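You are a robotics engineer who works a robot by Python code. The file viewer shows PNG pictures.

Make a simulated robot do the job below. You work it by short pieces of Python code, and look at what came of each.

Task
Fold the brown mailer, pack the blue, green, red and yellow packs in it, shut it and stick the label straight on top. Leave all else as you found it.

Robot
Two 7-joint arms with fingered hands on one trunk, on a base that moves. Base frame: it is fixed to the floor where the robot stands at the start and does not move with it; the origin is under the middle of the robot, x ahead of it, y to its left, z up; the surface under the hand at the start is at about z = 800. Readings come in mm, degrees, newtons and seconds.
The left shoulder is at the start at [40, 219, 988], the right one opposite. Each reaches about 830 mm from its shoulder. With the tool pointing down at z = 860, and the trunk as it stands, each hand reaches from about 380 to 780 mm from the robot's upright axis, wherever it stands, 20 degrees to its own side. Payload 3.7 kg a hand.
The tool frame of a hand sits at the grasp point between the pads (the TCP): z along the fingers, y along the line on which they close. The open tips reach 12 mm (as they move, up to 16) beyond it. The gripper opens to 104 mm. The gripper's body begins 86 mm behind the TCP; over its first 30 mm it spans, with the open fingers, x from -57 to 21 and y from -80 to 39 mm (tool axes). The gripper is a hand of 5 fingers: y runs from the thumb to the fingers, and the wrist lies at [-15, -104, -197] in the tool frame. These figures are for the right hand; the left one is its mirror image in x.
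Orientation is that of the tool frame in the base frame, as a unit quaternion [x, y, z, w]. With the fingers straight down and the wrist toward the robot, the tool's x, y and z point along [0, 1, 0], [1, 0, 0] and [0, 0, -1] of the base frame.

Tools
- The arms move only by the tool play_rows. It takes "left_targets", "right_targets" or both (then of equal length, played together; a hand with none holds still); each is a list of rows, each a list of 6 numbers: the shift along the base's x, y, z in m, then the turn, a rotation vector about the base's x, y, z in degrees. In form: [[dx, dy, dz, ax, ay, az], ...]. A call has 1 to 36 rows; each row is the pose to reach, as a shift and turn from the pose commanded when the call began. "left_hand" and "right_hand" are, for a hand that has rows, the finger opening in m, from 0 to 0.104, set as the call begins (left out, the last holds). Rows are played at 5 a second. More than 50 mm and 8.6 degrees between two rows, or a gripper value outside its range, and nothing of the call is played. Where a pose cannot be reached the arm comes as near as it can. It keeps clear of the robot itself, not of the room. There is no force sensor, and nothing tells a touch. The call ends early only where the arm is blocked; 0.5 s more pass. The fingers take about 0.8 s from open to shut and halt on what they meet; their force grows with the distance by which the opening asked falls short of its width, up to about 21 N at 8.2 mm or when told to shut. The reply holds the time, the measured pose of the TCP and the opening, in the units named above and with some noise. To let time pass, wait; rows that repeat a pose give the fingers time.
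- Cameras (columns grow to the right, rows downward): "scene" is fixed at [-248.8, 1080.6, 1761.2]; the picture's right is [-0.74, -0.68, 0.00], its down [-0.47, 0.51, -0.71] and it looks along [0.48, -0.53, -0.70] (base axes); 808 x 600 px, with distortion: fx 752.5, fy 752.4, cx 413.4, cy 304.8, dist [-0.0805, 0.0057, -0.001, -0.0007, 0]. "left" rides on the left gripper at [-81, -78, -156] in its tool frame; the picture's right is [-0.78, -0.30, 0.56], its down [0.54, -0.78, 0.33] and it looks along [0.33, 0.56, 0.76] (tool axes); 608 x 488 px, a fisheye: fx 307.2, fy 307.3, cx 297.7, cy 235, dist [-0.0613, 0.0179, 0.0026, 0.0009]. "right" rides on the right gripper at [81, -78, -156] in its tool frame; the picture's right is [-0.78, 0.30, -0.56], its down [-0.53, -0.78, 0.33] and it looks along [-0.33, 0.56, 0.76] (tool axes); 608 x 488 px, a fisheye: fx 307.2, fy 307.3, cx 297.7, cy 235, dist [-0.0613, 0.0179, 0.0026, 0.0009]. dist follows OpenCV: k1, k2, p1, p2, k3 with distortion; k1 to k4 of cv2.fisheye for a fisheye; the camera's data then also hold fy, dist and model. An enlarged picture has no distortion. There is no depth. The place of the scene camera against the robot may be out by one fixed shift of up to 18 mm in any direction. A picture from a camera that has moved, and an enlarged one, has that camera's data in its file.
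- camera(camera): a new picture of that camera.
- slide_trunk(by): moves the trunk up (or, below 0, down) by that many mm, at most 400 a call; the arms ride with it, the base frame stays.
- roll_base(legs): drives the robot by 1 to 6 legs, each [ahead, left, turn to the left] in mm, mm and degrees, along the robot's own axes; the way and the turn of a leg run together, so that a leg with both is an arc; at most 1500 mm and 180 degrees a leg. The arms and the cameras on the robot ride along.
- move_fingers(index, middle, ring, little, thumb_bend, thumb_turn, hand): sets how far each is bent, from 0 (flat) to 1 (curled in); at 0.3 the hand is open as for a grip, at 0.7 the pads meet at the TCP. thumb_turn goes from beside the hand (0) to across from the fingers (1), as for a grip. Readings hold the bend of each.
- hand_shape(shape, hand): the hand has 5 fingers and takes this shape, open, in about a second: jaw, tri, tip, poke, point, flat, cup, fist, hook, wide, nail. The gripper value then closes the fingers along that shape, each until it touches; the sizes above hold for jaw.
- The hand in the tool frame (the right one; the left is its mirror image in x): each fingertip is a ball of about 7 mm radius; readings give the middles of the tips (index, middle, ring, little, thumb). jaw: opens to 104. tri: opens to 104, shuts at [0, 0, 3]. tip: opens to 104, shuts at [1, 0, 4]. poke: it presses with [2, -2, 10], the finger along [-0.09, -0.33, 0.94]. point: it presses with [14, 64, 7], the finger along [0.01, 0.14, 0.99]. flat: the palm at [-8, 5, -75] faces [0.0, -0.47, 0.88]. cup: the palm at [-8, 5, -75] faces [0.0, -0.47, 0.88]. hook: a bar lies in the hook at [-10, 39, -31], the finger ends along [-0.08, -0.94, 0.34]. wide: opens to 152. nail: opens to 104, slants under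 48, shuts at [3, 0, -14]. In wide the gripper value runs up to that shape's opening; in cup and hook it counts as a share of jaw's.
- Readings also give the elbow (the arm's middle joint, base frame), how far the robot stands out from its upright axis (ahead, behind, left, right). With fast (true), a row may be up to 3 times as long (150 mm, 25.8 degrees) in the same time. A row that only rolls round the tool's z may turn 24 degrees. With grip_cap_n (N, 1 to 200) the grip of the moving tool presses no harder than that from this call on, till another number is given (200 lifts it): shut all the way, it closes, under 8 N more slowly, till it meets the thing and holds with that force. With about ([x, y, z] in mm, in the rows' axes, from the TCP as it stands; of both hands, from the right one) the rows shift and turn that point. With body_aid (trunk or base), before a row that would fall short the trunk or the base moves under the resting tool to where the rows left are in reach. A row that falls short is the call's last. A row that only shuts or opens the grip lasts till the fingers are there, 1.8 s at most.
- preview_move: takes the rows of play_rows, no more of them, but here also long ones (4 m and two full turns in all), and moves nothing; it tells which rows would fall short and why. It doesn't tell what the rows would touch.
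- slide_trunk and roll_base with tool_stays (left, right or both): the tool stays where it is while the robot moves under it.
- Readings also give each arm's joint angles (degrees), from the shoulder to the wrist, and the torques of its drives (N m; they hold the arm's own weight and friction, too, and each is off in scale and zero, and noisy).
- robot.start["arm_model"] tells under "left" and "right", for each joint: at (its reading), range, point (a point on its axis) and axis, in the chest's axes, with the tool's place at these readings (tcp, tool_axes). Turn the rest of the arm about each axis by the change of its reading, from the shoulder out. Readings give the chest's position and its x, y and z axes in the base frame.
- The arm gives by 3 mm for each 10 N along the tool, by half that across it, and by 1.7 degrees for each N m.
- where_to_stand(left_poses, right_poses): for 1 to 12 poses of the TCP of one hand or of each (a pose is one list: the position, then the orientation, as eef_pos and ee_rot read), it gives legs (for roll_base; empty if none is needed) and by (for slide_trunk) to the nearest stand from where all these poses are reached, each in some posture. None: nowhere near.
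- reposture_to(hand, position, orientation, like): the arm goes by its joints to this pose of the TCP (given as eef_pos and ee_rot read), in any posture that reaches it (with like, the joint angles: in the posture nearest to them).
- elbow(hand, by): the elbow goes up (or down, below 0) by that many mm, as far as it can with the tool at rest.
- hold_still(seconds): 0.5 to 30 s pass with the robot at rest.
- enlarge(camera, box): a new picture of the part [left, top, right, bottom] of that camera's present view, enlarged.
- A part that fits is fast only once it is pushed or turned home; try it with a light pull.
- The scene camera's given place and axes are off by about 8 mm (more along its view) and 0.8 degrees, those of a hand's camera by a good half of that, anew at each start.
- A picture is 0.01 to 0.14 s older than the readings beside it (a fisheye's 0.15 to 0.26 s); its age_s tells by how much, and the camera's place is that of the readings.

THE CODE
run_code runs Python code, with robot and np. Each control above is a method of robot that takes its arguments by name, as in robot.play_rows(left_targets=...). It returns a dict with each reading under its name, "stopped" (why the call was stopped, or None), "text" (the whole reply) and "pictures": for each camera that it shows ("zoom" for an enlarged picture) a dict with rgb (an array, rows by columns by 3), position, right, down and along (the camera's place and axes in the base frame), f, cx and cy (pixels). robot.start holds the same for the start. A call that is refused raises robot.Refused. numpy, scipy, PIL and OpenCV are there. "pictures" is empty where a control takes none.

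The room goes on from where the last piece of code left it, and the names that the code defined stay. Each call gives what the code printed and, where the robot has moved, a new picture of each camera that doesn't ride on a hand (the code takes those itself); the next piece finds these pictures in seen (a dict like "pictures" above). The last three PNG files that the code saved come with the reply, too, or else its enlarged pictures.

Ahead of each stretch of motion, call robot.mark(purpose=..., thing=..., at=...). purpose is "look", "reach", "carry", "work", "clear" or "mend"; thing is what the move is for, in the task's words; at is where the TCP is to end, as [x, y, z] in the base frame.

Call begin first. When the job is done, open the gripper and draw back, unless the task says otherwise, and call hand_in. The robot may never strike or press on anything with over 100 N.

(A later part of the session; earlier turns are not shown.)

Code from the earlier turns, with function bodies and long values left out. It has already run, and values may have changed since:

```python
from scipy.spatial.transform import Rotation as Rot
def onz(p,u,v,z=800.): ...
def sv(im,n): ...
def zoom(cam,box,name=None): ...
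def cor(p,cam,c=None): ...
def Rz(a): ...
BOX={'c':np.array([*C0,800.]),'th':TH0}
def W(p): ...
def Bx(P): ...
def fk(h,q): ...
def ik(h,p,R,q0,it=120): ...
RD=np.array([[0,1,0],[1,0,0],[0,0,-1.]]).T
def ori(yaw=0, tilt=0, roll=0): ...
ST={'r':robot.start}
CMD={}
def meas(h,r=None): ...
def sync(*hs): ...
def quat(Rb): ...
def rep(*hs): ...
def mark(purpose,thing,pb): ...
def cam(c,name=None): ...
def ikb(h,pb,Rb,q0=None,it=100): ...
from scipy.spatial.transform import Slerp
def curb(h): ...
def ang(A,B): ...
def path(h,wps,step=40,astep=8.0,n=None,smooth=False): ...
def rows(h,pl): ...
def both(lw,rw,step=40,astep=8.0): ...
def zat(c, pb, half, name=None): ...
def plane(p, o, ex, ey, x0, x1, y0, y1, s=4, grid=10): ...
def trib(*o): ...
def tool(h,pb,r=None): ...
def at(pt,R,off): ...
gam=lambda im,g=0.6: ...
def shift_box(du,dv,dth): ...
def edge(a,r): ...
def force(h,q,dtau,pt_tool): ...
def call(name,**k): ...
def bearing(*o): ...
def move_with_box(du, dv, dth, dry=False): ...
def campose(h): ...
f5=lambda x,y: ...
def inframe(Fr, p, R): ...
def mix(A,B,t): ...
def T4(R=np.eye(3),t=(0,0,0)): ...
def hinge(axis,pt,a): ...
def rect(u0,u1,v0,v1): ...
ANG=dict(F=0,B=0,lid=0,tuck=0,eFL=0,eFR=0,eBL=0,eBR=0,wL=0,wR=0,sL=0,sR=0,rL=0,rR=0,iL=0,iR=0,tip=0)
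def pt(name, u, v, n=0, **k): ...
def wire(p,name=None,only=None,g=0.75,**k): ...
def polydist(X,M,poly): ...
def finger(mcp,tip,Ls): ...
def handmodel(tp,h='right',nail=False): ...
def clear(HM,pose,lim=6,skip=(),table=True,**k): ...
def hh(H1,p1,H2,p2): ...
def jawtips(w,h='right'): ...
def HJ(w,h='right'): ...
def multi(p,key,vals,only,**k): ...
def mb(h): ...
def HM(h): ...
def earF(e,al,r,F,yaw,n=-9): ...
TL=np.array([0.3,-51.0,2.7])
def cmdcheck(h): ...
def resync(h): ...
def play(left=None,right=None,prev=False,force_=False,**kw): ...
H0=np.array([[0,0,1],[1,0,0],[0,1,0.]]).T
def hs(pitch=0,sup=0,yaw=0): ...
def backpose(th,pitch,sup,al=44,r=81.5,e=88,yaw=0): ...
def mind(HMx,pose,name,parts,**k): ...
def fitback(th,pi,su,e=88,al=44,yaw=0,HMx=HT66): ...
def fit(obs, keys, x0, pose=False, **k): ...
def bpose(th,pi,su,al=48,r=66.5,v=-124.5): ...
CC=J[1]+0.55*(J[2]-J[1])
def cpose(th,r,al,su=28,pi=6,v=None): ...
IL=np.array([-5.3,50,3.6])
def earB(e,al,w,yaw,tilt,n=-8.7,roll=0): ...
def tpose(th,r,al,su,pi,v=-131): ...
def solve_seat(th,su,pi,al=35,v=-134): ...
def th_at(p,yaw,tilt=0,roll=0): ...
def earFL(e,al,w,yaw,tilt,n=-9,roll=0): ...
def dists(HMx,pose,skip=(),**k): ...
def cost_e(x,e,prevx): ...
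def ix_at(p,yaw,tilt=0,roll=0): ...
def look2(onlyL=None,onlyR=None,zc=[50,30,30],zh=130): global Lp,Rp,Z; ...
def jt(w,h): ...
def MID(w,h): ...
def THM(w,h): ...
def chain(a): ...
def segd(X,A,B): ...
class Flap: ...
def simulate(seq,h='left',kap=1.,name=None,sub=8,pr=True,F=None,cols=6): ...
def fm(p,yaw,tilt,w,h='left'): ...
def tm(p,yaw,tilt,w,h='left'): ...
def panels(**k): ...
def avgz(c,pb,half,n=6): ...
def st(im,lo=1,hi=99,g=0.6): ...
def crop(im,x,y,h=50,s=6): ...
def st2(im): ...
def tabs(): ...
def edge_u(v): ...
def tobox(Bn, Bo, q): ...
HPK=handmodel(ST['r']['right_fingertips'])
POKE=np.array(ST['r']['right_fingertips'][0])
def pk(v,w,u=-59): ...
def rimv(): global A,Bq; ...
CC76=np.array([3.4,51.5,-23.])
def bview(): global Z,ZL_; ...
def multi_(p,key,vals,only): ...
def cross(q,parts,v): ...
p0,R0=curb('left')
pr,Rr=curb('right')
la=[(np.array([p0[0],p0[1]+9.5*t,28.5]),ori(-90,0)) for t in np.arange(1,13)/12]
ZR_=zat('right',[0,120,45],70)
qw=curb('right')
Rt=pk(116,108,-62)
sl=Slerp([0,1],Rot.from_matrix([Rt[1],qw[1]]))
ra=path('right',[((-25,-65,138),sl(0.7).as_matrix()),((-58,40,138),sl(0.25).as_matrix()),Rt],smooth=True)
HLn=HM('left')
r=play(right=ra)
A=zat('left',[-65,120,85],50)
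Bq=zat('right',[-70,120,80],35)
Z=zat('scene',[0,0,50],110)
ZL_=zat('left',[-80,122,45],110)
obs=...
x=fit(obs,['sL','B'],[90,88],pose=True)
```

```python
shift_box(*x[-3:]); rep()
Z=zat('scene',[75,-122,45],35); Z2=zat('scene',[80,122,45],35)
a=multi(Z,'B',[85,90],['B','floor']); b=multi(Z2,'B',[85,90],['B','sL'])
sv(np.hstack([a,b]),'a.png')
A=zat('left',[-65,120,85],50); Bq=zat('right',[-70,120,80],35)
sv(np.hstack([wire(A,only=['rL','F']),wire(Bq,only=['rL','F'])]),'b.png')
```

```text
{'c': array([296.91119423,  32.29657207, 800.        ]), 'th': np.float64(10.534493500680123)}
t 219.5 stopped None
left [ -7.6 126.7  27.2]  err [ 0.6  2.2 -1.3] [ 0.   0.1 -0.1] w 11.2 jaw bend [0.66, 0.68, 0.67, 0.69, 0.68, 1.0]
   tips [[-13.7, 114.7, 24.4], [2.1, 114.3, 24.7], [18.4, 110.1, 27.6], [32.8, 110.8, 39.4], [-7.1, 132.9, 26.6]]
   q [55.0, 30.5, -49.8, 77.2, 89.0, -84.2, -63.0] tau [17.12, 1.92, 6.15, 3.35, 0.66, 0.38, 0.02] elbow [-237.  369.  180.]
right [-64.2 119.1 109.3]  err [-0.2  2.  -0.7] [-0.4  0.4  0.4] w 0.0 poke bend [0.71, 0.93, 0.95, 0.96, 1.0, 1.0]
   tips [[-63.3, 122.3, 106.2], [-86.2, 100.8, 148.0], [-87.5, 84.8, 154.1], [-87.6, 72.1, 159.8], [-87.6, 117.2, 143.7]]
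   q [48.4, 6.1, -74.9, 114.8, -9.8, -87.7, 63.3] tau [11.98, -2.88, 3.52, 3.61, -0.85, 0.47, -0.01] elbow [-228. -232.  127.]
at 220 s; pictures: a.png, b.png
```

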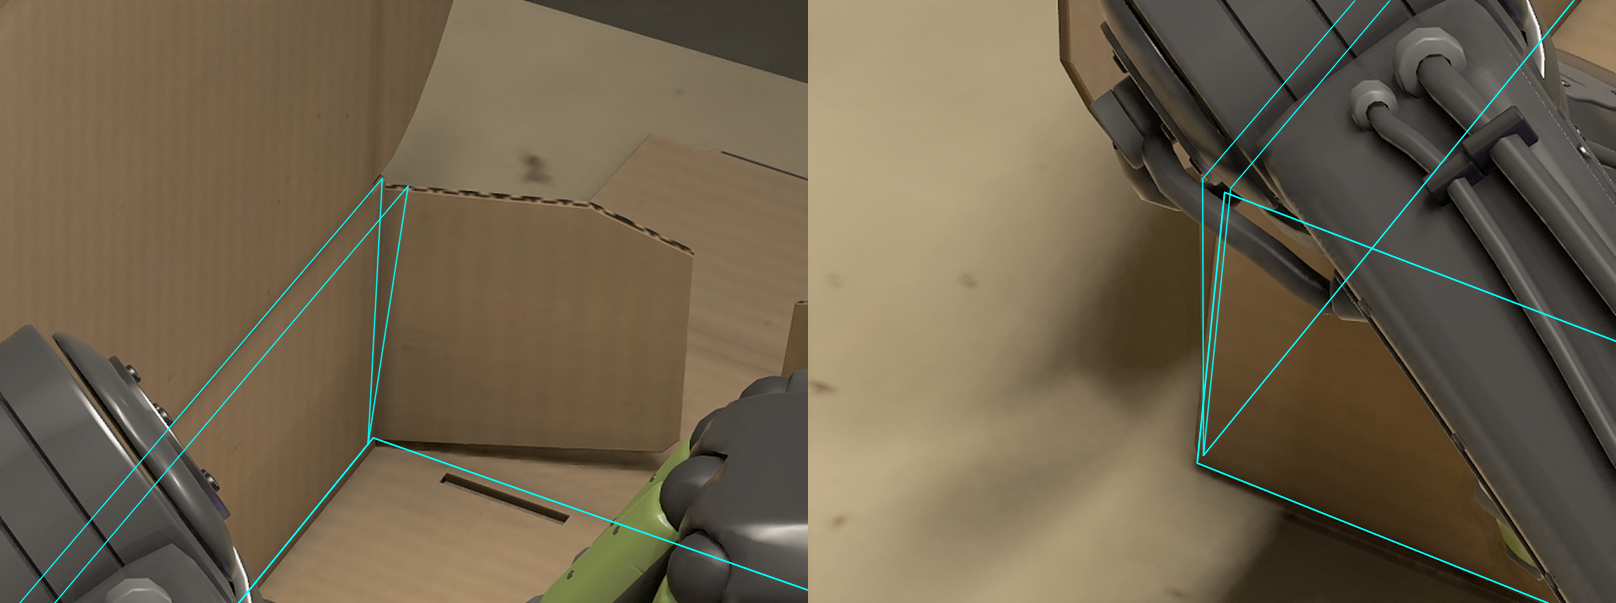

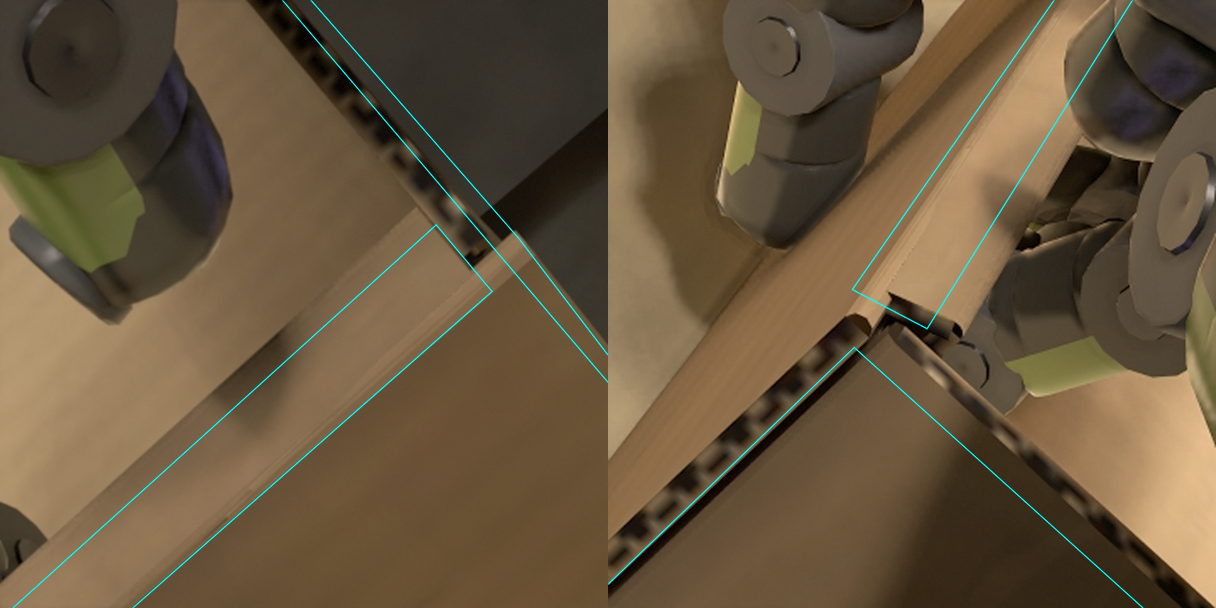

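```python
ANG.update(F=90.5,B=85,sL=91.3)
def pk(v,w,u=-60): return at([u,v,w],ori(20,30),POKE)
ra=[pk(117.5,98),pk(117,91),pk(117,86),pk(117,82),pk(117,78.5),pk(117,78.5)]
print(hh(HPK,ra[-1],HM('left'),mb('left')))
mark('work','brown mailer: left rim',ra[-1][0])
r=play(right=ra); rep('left'); print(r['right_fingertips'],r['left_fingertips'])
rimv()
```

```text
mid1-palm 10
t 220.9 stopped None
right [-62.  115.6  89.6]  err [-0.8  1.   9.1] [ 0.4 -0.6  0.2] w 0.0 poke bend [0.7, 0.93, 0.95, 0.96, 1.0, 1.0]
   tips [[-60.4, 118.5, 87.6], [-84.3, 96.4, 127.7], [-85.5, 80.3, 133.5], [-85.4, 67.5, 139.0], [-86.0, 112.9, 123.5]]
   q [46.6, 8.5, -76.7, 113.6, -12.2, -82.4, 65.5] tau [5.01, 1.41, -0.74, -1.38, 1.45, -0.71, -0.15] elbow [-238. -247.  122.]
t 220.9 stopped None
left [ -7.1 126.6  27.2]  err [ 1.1  2.1 -1.3] [ 0.1 -0.   0. ] w 10.9 jaw bend [0.66, 0.68, 0.67, 0.7, 0.68, 1.0]
   tips [[-13.1, 114.6, 24.4], [3.2, 114.1, 24.8], [19.0, 110.1, 27.7], [32.8, 111.9, 39.1], [-5.9, 133.5, 24.9]]
   q [54.9, 30.3, -49.9, 76.6, 88.9, -83.9, -63.5] tau [18.27, 0.0, 6.09, 4.32, 1.46, 0.14, 0.11] elbow [-232.  367.  182.]
[[2.2, 1.2, 3.0], [-10.2, -4.2, -46.8], [-24.9, -6.9, -55.3], [-36.9, -7.8, -62.2], [5.8, -2.8, -41.1]] [[-4.6, 12.7, 2.8], [11.7, 11.2, 2.4], [27.8, 13.4, -0.5], [41.3, 9.9, -11.9], [0.4, -7.0, 2.3]]
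at 221 s; pictures: scene, b.png
```

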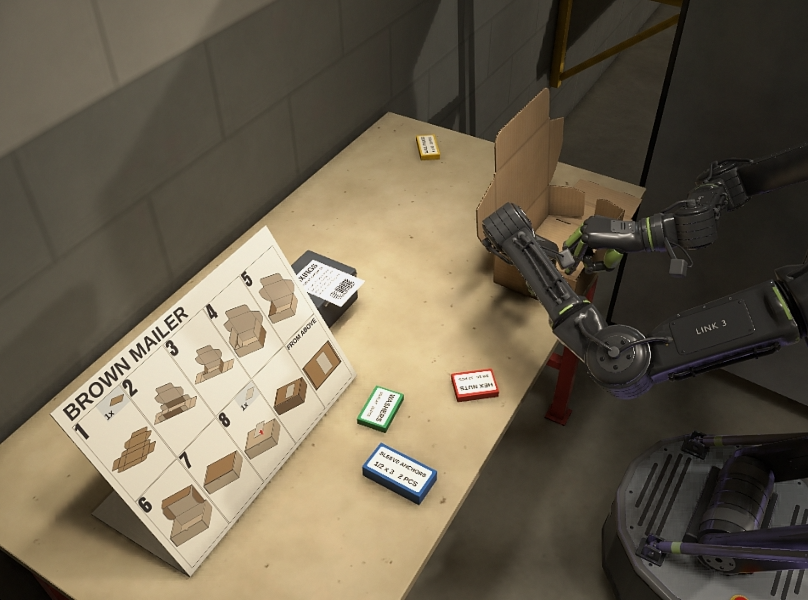

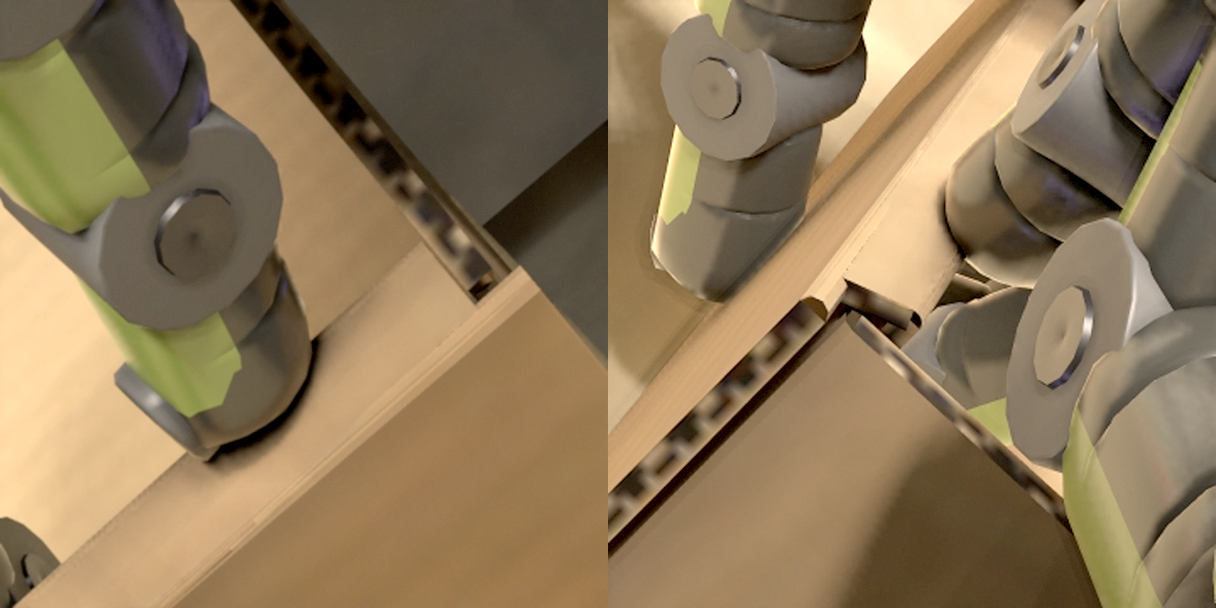

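```python
p0,R0=curb('left')
ra=[pk(116.5,w) for w in (75,72,70.5,70.5)]; la=[(p0+[0,0,-d],R0) for d in (3,6,8,8)]
r=play(left=la,right=ra); print(r['right_fingertips'],r['left_fingertips'])
rimv()
```

```text
t 222.1 stopped None
left [ -7.5 126.4  25. ]  err [0.7 1.9 4.5] [-0.1 -0.2  0. ] w 11.5 jaw bend [0.67, 0.69, 0.67, 0.7, 0.68, 1.0]
   tips [[-13.6, 114.3, 22.2], [2.8, 113.9, 22.7], [18.5, 109.8, 25.6], [32.3, 111.8, 37.1], [-5.3, 133.0, 23.9]]
   q [54.6, 30.2, -49.8, 76.1, 88.8, -83.6, -64.1] tau [12.39, 0.22, 2.79, 3.36, 0.72, -0.04, 0.05] elbow [-236.  367.  180.]
right [-64.6 114.3  88.1]  err [-3.4  0.3 15.6] [ 0.8 -1.2  0.3] w 0.0 poke bend [0.7, 0.93, 0.95, 0.96, 1.0, 1.0]
   tips [[-61.7, 117.2, 85.9], [-87.2, 94.8, 125.8], [-88.4, 78.7, 131.5], [-88.3, 65.9, 136.9], [-88.9, 111.3, 121.8]]
   q [46.0, 8.9, -76.9, 113.5, -13.3, -81.5, 65.9] tau [1.72, 2.69, -2.86, -4.09, 2.85, -1.49, -0.31] elbow [-239. -246.  114.]
[[1.7, 2.0, 3.8], [-10.2, -4.2, -46.8], [-24.9, -6.9, -55.3], [-36.9, -7.8, -62.2], [5.8, -2.8, -41.1]] [[-4.6, 12.7, 2.8], [11.7, 11.2, 2.4], [27.8, 13.4, -0.5], [41.3, 9.9, -11.9], [1.4, -6.8, 1.1]]
at 222 s; pictures: scene, b.png
```

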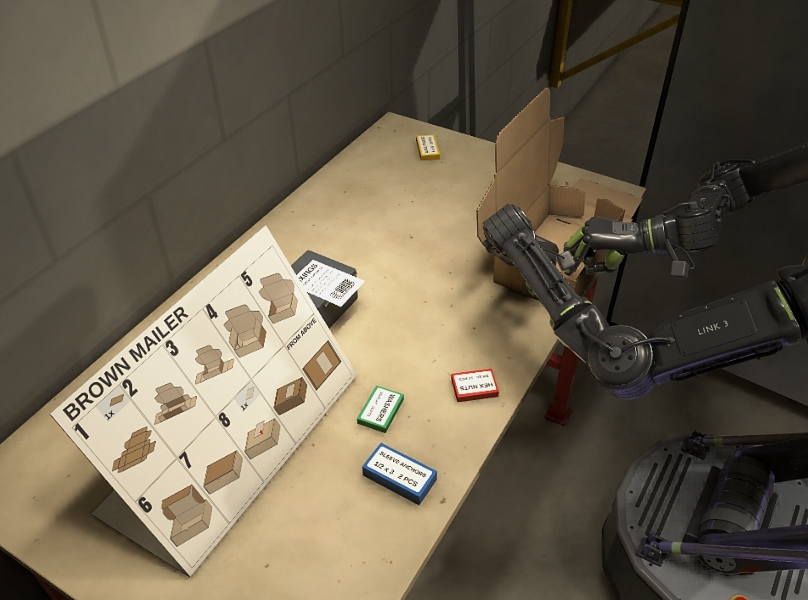

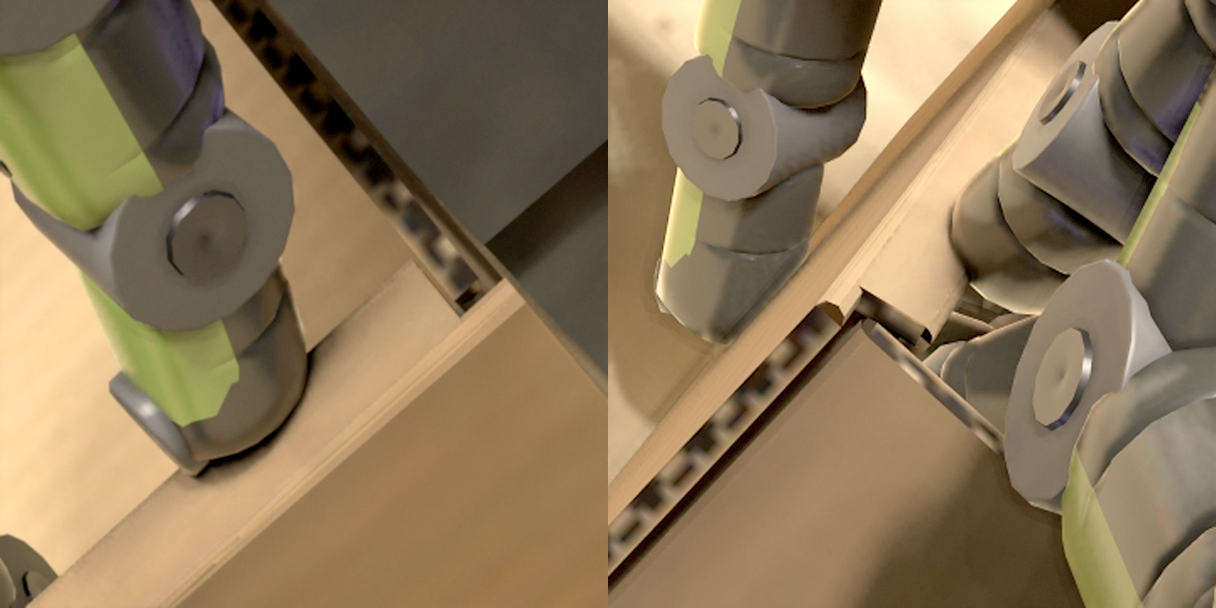

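```python
p0,R0=curb('left')
ra=[pk(117,w,-59) for w in (68,65.5,65.5)]; la=[(p0+[0,0,-d],R0) for d in (3,6,6)]
r=play(left=la,right=ra); print(r['right_fingertips'],r['left_fingertips'])
rimv()
```

```text
t 223.2 stopped None
left [ -7.4 125.3  23.7]  err [0.7 0.8 9.2] [-0.2 -0.5  0.1] w 12.0 jaw bend [0.68, 0.7, 0.67, 0.7, 0.68, 1.0]
   tips [[-13.7, 113.7, 20.3], [3.3, 113.6, 22.6], [18.6, 108.8, 24.5], [32.3, 110.7, 36.0], [-5.8, 132.2, 21.5]]
   q [54.4, 30.2, -49.7, 75.9, 88.7, -83.2, -64.4] tau [8.99, -0.49, 1.01, 2.23, 0.36, -0.36, 0.06] elbow [-236.  366.  180.]
right [-64.5 116.8  88.5]  err [-4.3  2.2 21. ] [ 1.1 -1.7  0.5] w 0.0 poke bend [0.7, 0.93, 0.95, 0.96, 1.0, 1.0]
   tips [[-61.6, 119.7, 86.4], [-87.3, 97.0, 125.9], [-88.5, 80.8, 131.5], [-88.4, 67.9, 136.8], [-89.0, 113.4, 121.9]]
   q [45.8, 8.9, -77.0, 113.1, -14.0, -80.8, 66.2] tau [-0.73, 3.62, -4.23, -6.14, 3.69, -1.83, -0.47] elbow [-241. -248.  119.]
[[1.7, 2.0, 3.8], [-10.2, -4.2, -46.8], [-24.9, -6.9, -55.3], [-36.9, -7.8, -62.2], [5.8, -2.8, -41.1]] [[-4.9, 12.2, 3.4], [12.0, 10.4, 1.2], [27.8, 13.4, -0.5], [41.3, 9.9, -11.9], [0.8, -7.1, 2.2]]
at 223 s; pictures: scene, b.png
```

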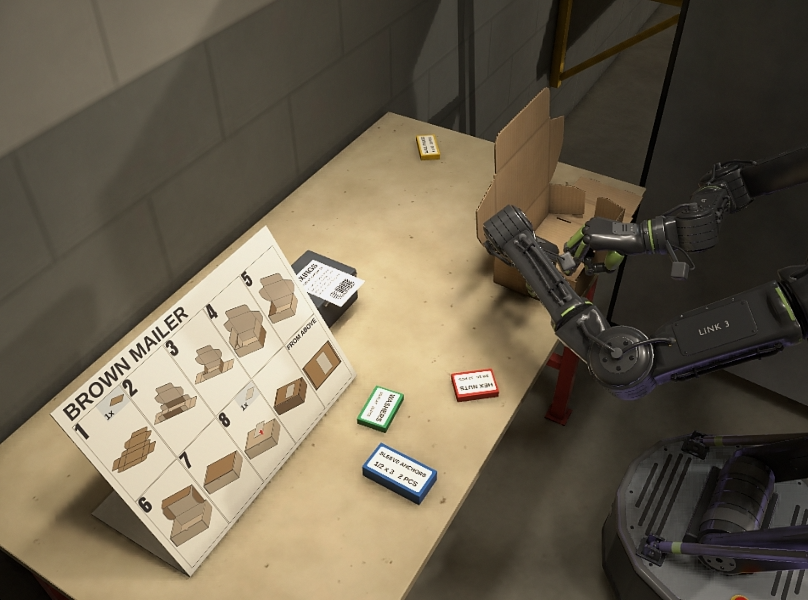

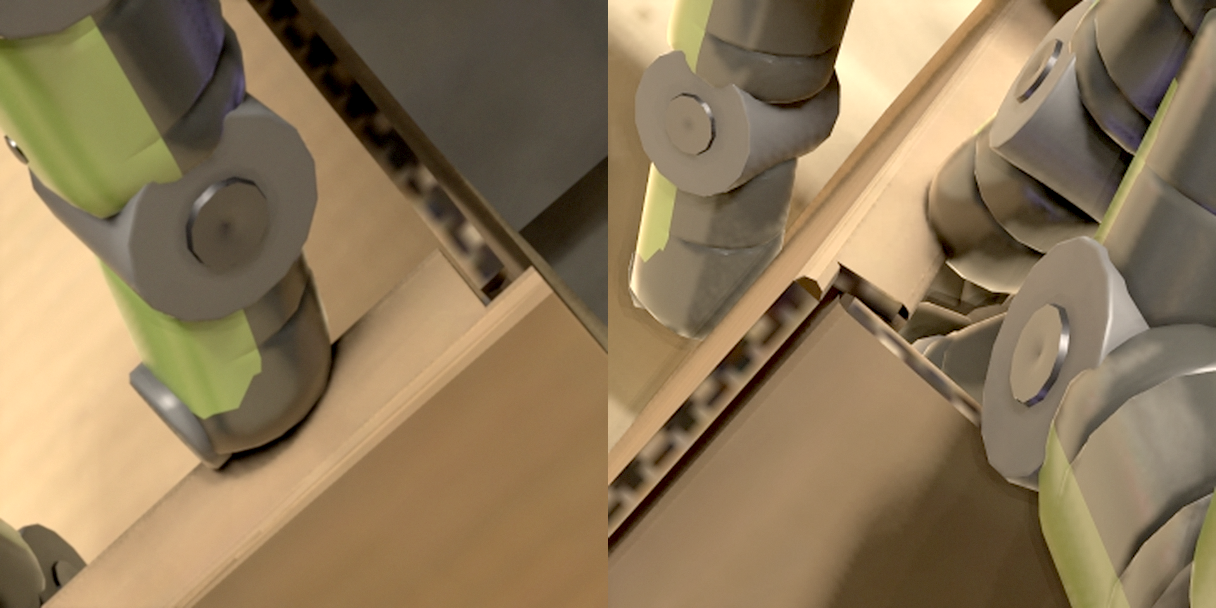

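```python
p0,R0=curb('left')
la=[(np.array([p0[0],p0[1],w]),R0) for w in (19,24,24.5)]
qe=(np.array([-50,-170,135.]),ori(72,38))
ra=[pk(117,78,-60),pk(117,92,-61)]
sv_=CMD['right']; CMD['right']=(W(ra[-1][0]),Rz(BOX['th'])@ra[-1][1])
ra+=path('right',[pk(112,112,-64),((-62,20,140),ori(38,32)),qe],smooth=True); CMD['right']=sv_
print([hh(HPK,q,HM('left'),mb('left')) for q in ra[1:5]],[clear(HPK,q,lim=10) for q in ra[2:]])
mark('clear','brown mailer: left rim',qe[0])
r=play(left=la,right=ra)
tabs()
ZR_=zat('right',[0,120,45],70); sv(st(ZR_['rgb'],g=.6),'b.png')
```

```text
['mid1-palm 19', 'idx3-palm 24', 'idx3-palm 35', 'idx3-idx1 62'] [[], [], [], [], [], [], [], [], []]
t 227.1 stopped None
left [ -7.7 126.3  25. ]  err [0.4 1.8 0.5] [ 0.   0.1 -0.2] w 11.3 jaw bend [0.67, 0.69, 0.67, 0.7, 0.68, 1.0]
   tips [[-14.9, 114.3, 22.2], [1.3, 114.7, 24.1], [18.2, 109.7, 25.4], [32.1, 111.5, 36.8], [-6.8, 133.7, 22.8]]
   q [54.7, 30.5, -49.6, 77.0, 88.9, -84.1, -63.5] tau [15.45, 2.99, 5.21, 2.97, 0.28, 0.02, 0.0] elbow [-237.  371.  180.]
right [ -49.8 -171.1  134.3]  err [ 0.2 -1.1 -0.7] [-0.5 -0.   0.1] w 0.0 poke bend [0.71, 0.93, 0.95, 0.96, 1.0, 1.0]
   tips [[-51.7, -167.8, 132.2], [-50.0, -204.5, 168.9], [-38.3, -215.9, 174.0], [-28.4, -224.3, 179.0], [-63.8, -195.2, 165.2]]
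   q [117.4, 59.5, -147.7, 103.1, 28.3, 39.0, 52.1] tau [11.35, -3.64, 4.84, -0.97, 0.63, 0.59, 0.0] elbow [-311. -486.  394.]
at 227 s; pictures: scene, a.png, b.png
```

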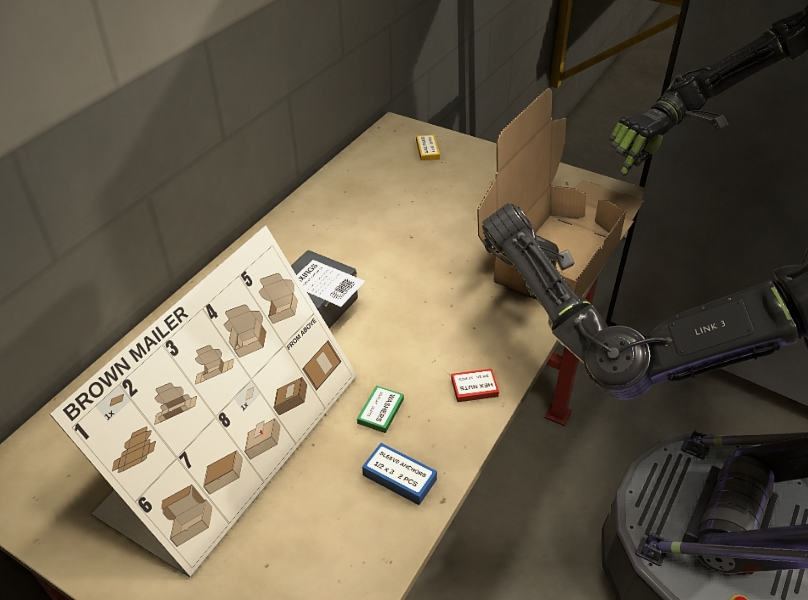

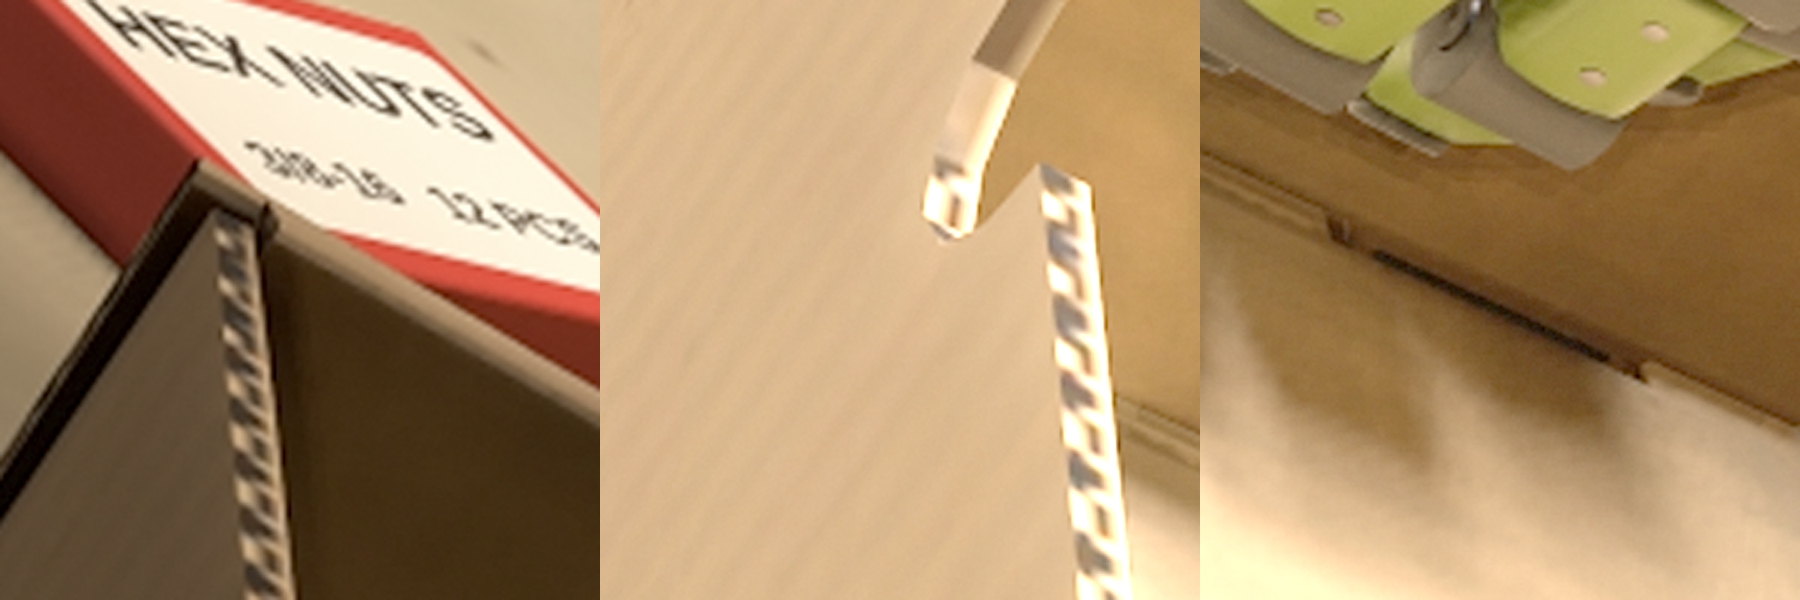

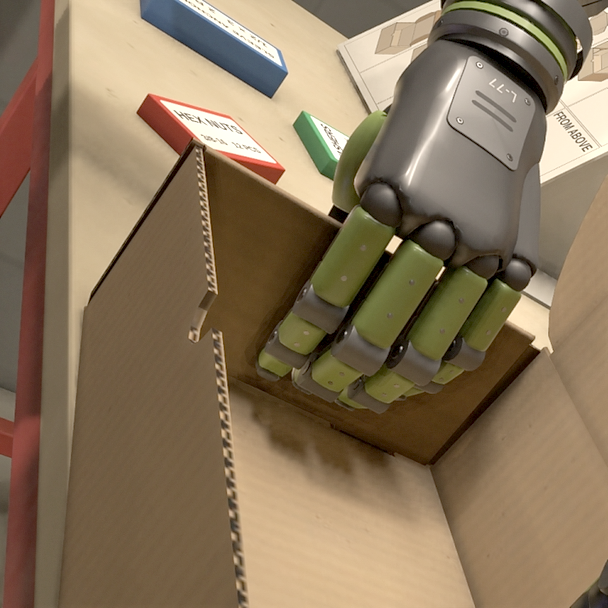

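```python
import inspect
t0=tabs()
look2()
```

```text
at 227 s; pictures: a.png, lr.png, z.png
```

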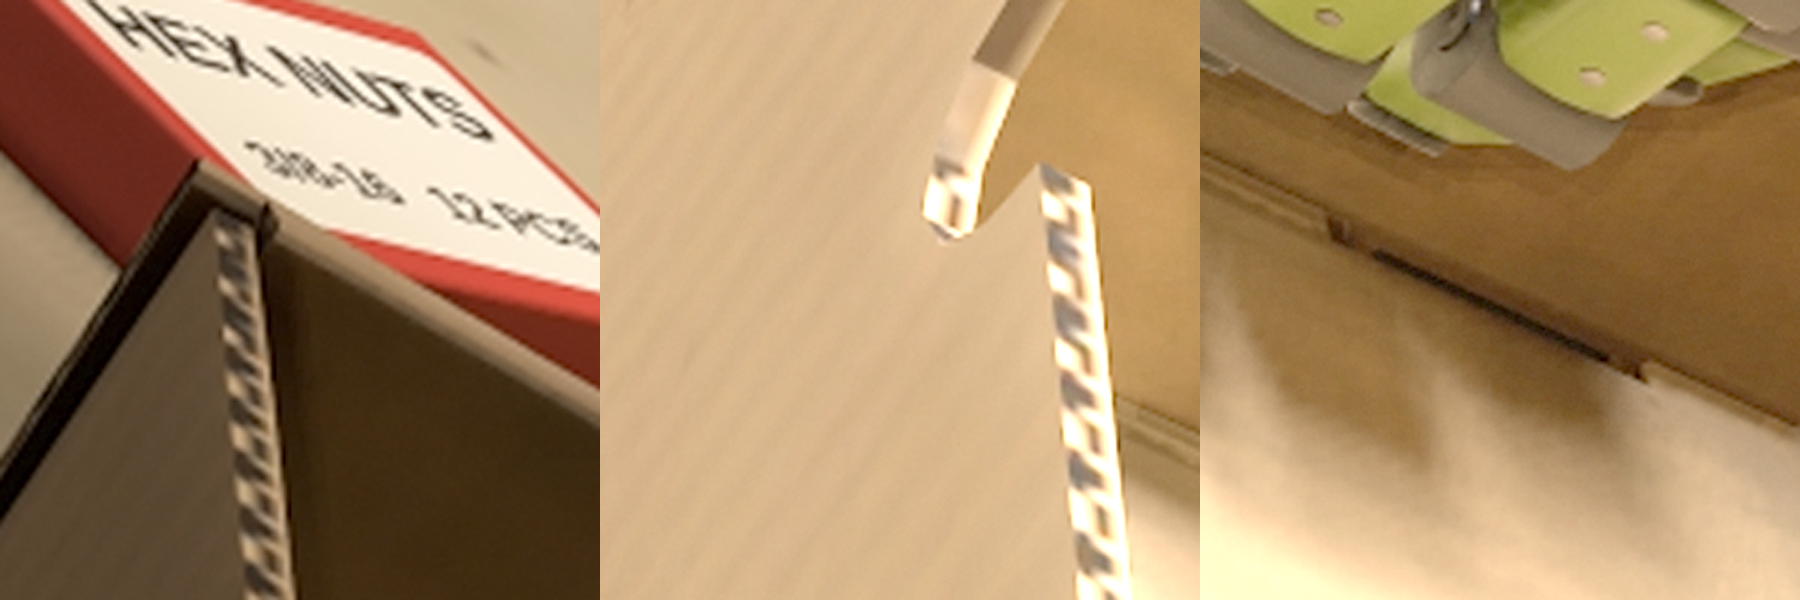

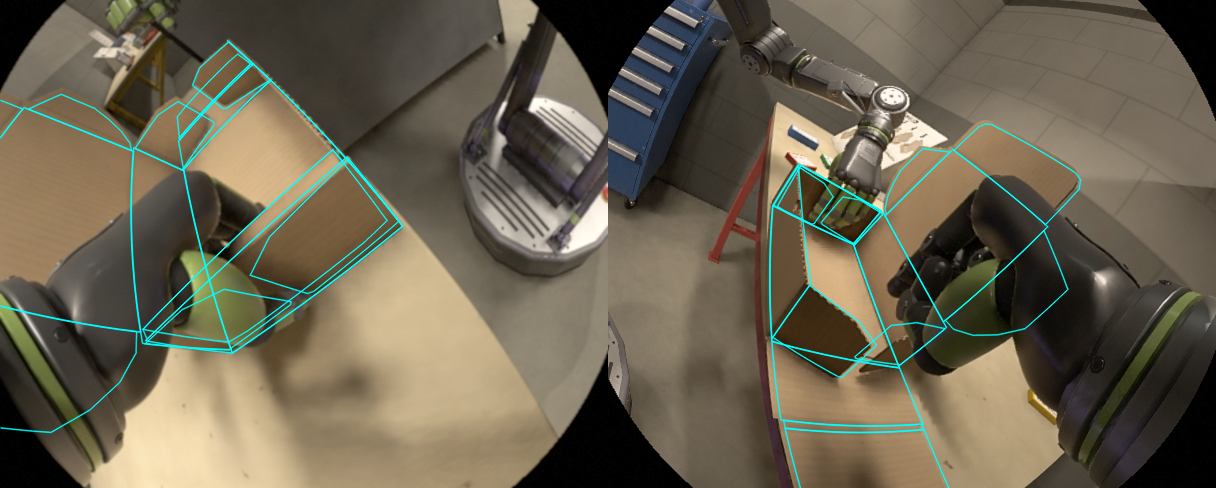

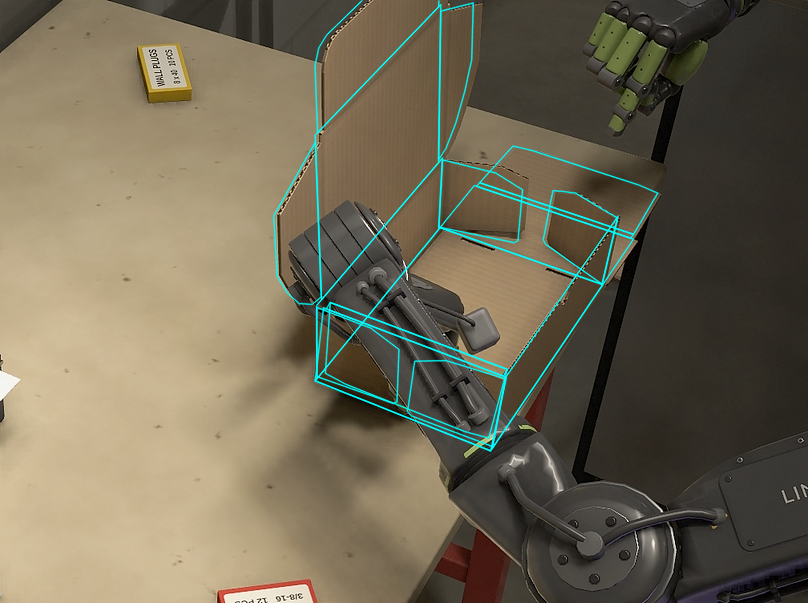

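```python
r=ST['r']
print({k:v for k,v in r.items() if k.startswith('left')})
mark('work','left side wall of the mailer: check that the tabs hold',mb('left')[0])
r=call('move_fingers',hand='left',index=.6,middle=.6,ring=.6,little=.5)
rep('left')
print({k:v for k,v in r.items() if k.startswith('left') and ('bend' in k or 'finger' in k)})
tabs()
Rp=zat('right',[0,120,40],80); sv(gam(Rp['rgb'],.7),'b.png')
```

```text
{'left_eef_pos': [266.2, 155.1, 825.0], 'left_ee_rot': [1.0, 0.031, -0.001, 0.0], 'left_grip_width': 11.3, 'left_shape': 'jaw', 'left_bend': [0.67, 0.69, 0.67, 0.7, 0.68, 1.0], 'left_fingertips': [[-5.6, 12.8, 2.8], [10.4, 10.5, 0.9], [27.8, 13.4, -0.5], [41.3, 9.9, -11.9], [0.0, -7.4, 2.2]], 'left_joint angles': [54.7, 30.5, -49.6, 77.0, 88.9, -84.1, -63.5], 'left_joint torques': [15.45, 2.99, 5.21, 2.97, 0.28, 0.02, 0.0], 'left_elbow': [-3.9, 353.3, 979.6], "left joints allow a turn about the tool's z of": [110.0, -140.0]}
t 228.3 stopped None
left [ -6.5 127.4  23.3]  err [ 1.7  2.9 -1.2] [ 0.1  0.1 -0.2] w 14.7 fingers bend [0.6, 0.6, 0.6, 0.5, 0.69, 1.0]
   tips [[-14.8, 106.5, 21.9], [-0.3, 103.6, 23.1], [17.6, 102.8, 24.1], [31.8, 87.6, 35.0], [-3.9, 134.0, 20.6]]
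   q [54.6, 30.6, -49.6, 77.0, 88.9, -84.0, -63.6] tau [16.85, 1.01, 5.81, 3.69, 0.7, 0.45, 0.04] elbow [-236.  368.  181.]
{'left_bend': [0.6, 0.6, 0.6, 0.5, 0.69, 1.0], 'left_fingertips': [[-5.7, 21.8, 1.4], [9.1, 22.9, 0.1], [26.9, 21.5, -0.9], [42.9, 34.9, -11.9], [1.8, -6.8, 2.7]]}
at 228 s; pictures: scene, a.png, b.png
```

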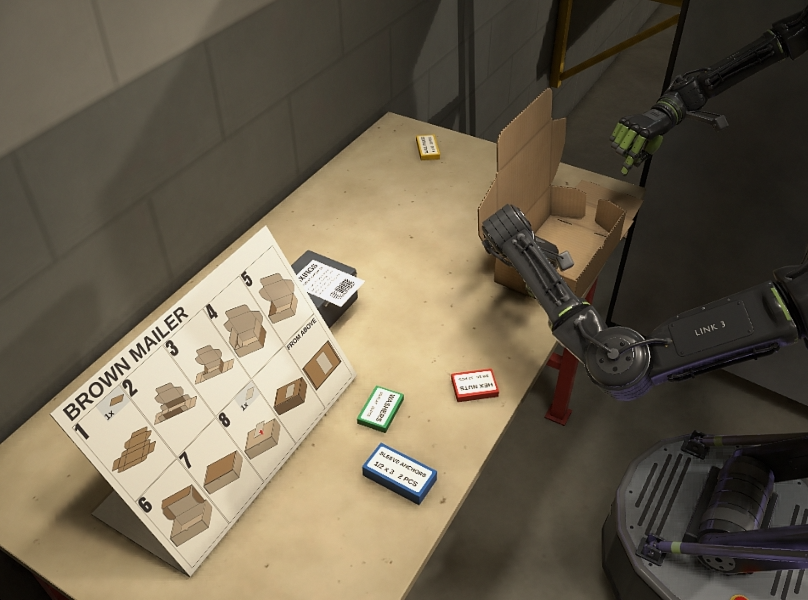

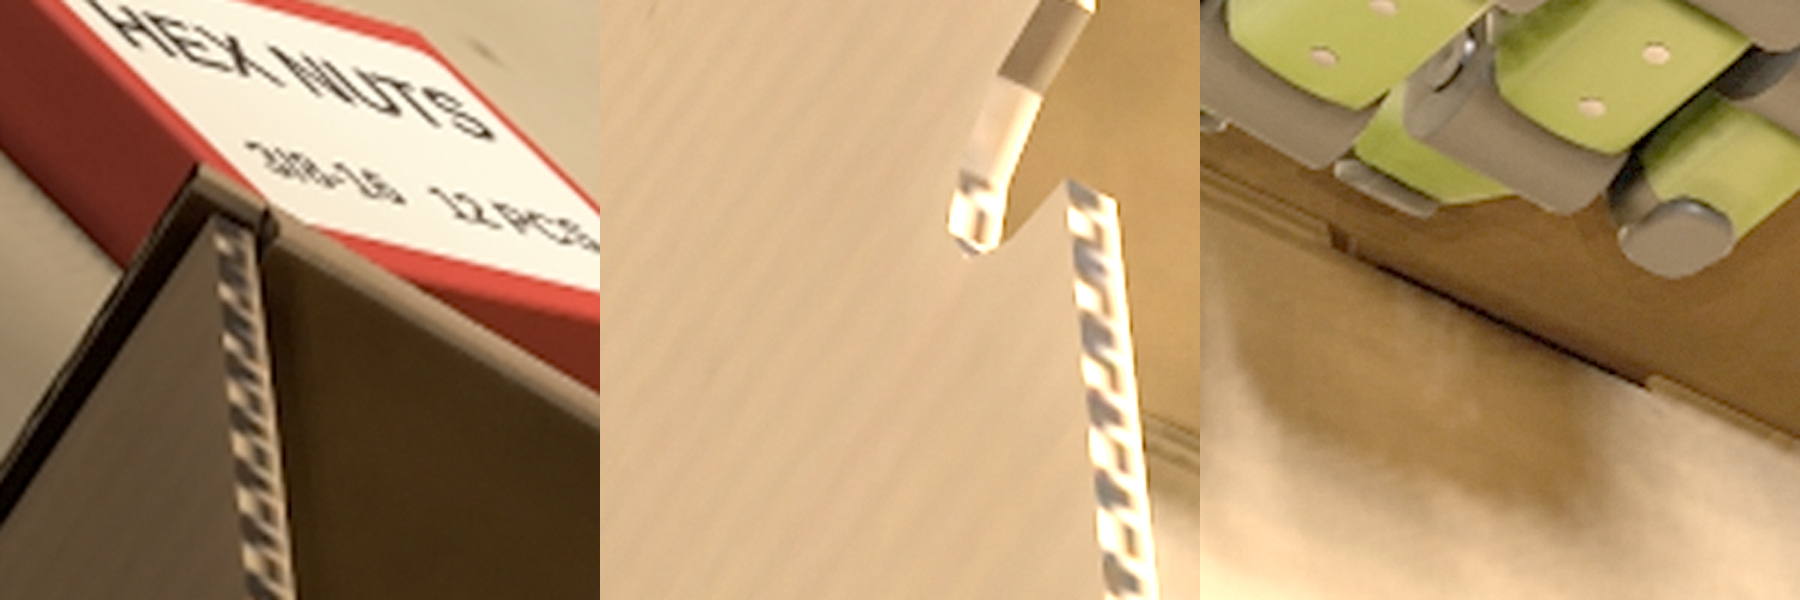

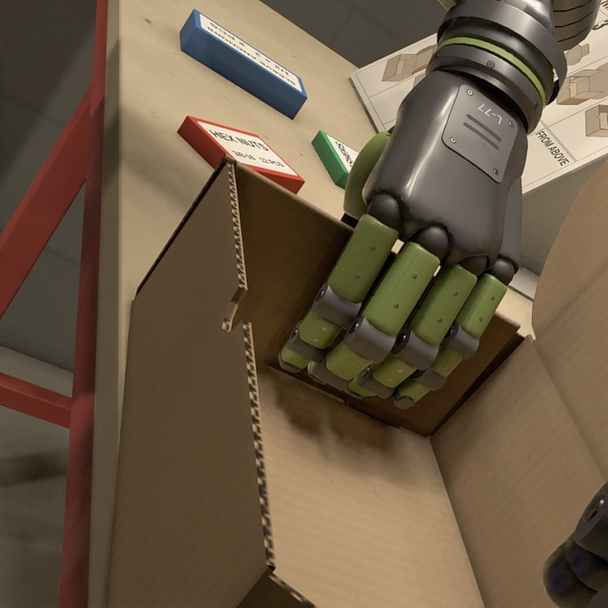

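```python
print(POKE,CC,CC76,TL,IL,H0,RD)
Z=zat('scene',[0,-130,40],45); sv(gam(Z['rgb'],.7),'a.png')
Rp=zat('right',[0,-140,40],130); sv(gam(Rp['rgb'],.7),'b.png')
P=avgz('right',[42,118,3],25,3); sv(st2(P['rgb']),'c.png')
```

```text
[1.9 0.7 2.7] [  3.4165      48.4303038  -23.39577372] [  3.4  51.5 -23. ] [  0.3 -51.    2.7] [-5.3 50.   3.6] [[0. 1. 0.]
 [0. 0. 1.]
 [1. 0. 0.]] [[ 0.  1.  0.]
 [ 1.  0.  0.]
 [ 0.  0. -1.]]
at 228 s; pictures: a.png, b.png, c.png
```

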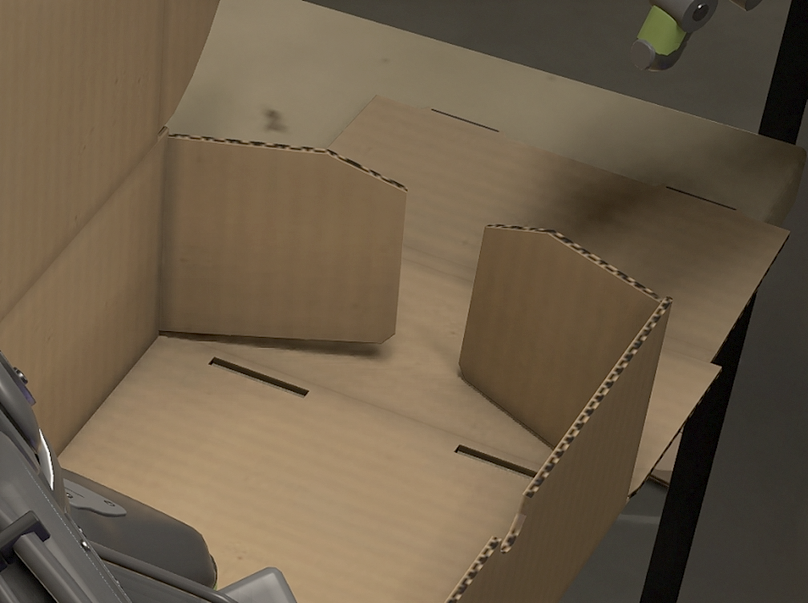

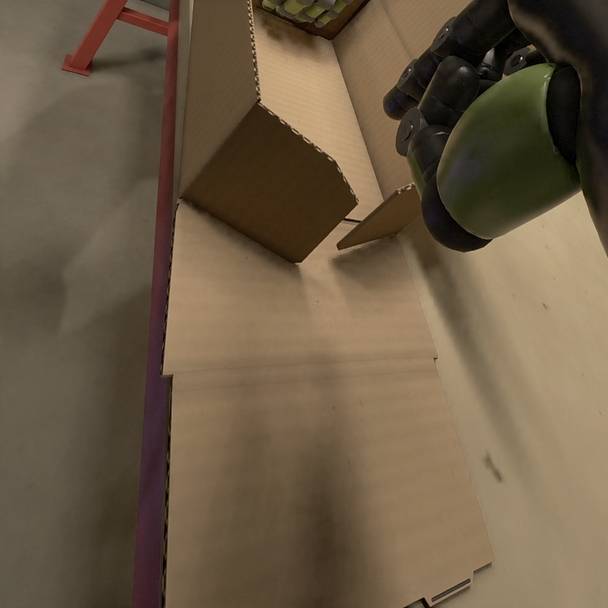

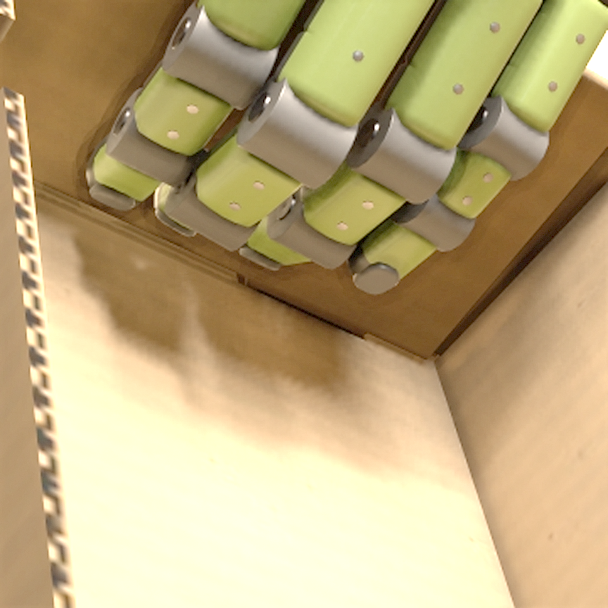

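```python
import linecache
fn=inspect.getsourcefile(tabs) or tabs.__code__.co_filename
print(tabs.__code__.co_filename, earB.__code__.co_filename, th_at.__code__.co_filename)
ks=[k for k in linecache.cache if k.startswith(tabs.__code__.co_filename[:4])]
print(len(ks),ks[:3],ks[-3:])
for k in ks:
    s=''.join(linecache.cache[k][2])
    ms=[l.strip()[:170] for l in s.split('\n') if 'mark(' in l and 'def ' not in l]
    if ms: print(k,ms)
```

```text
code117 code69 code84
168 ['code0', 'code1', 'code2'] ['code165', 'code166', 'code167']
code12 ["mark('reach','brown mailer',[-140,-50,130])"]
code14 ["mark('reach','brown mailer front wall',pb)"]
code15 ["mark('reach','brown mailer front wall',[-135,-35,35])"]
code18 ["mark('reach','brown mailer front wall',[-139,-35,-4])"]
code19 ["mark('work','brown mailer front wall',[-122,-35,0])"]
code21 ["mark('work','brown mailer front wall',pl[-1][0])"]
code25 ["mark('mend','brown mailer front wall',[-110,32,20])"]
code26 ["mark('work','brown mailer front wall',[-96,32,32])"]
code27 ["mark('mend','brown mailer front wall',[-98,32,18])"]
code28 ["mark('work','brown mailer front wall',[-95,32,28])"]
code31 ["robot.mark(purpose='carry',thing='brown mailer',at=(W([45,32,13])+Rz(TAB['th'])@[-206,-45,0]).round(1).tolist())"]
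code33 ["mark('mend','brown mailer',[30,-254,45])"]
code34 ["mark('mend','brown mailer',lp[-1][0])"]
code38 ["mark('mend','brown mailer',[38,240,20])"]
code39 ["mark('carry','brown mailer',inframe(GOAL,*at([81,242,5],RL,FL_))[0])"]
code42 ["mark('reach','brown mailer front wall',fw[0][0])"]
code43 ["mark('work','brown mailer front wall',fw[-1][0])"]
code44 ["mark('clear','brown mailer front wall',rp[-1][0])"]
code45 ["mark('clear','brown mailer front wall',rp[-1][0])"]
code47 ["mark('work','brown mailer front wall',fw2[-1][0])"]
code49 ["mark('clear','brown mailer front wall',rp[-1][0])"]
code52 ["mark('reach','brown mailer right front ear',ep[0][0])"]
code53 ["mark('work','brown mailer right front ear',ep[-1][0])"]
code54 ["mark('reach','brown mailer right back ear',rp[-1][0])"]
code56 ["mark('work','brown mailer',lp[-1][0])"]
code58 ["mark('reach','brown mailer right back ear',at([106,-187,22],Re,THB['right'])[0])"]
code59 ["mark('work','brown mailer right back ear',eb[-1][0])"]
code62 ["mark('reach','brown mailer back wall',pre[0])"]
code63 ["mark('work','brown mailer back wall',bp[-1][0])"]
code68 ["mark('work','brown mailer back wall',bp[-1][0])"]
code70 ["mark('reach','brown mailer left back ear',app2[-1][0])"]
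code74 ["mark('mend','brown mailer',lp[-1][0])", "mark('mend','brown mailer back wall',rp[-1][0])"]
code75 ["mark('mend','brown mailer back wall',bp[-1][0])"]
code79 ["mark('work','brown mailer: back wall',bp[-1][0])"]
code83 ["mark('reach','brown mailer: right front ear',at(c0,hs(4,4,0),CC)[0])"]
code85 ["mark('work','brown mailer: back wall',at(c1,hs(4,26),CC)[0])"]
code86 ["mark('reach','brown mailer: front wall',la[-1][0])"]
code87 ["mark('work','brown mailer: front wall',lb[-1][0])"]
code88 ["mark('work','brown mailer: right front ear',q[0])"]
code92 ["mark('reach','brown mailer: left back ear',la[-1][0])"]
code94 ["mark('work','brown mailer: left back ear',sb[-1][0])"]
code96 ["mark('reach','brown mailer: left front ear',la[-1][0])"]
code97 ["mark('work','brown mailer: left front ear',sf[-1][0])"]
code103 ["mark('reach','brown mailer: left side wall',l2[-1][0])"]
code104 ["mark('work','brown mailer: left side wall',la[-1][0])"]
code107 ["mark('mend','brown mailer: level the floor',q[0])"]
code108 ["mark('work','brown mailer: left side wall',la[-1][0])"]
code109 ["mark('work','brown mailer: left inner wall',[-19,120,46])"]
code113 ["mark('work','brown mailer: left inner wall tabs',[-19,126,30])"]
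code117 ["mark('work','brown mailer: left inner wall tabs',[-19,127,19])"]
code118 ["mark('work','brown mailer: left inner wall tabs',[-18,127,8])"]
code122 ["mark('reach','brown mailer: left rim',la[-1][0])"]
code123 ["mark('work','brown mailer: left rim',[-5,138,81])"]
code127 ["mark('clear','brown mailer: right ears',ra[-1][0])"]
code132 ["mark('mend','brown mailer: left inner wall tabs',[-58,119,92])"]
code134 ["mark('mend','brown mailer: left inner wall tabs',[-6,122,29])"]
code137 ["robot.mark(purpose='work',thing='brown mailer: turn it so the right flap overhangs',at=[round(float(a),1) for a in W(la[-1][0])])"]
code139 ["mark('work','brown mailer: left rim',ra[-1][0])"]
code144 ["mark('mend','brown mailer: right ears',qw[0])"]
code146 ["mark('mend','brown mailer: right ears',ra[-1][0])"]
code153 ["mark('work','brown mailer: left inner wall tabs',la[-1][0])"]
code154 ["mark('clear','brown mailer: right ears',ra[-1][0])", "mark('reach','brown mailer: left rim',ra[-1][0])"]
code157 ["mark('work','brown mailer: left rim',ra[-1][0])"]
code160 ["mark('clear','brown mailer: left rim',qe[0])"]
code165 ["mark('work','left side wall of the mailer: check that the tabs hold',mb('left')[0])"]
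at 228 s; pictures: none, as the robot has not moved
```

```python
S=cor(cam('scene'),'scene')
print('edge',[round(edge_u(v)) for v in (125,0,-125,-280)])
print('leg foot',Bx(onz(S,558,418,0)).round(),'corner',Bx(onz(S,643,192,800)).round())
print({k:v for k,v in ST['r'].items() if not k.startswith(('left','right')) and k not in ('text','pictures')})
Z=zat('scene',[0,-130,40],45)
Rp=zat('right',[0,-140,40],130)
Z2=zat('scene',[0,0,50],110)
ANG.update(eFR=63,eBR=63,rL=81,iL=99,sL=90)
sv(np.hstack([wire(Z,only=['floor','F','B','eFR','eBR','sR','iR'])[:600],wire(Rp,only=['floor','F','B','eFR','eBR','sR','iR'])[:600]]),'a.png')
wire(Z2,'b.png')
Z3=zoom('scene',[500,150,700,450]); sv(gam(Z3['rgb'],.6),'c.png')
```

```text
edge [-86, -81, -77, -71]
leg foot [   0. -263. -800.] corner [ -65. -319.    0.]
{'stopped': None, 't': 228.3, 'trunk travel left (down, up)': [-371.0, 100.0], 'robot x, y, heading': [-207.0, -60.4, 10.5], 'stands out': [585.0, 362.0, 446.0, 565.0], 'chest position': [-202.4, -61.9, 1130.7], 'chest axes': [[0.9823, 0.1872, -0.0022], [-0.1872, 0.9823, 0.0006], [0.0023, -0.0002, 1.0]]}
at 228 s; pictures: a.png, b.png, c.png
```

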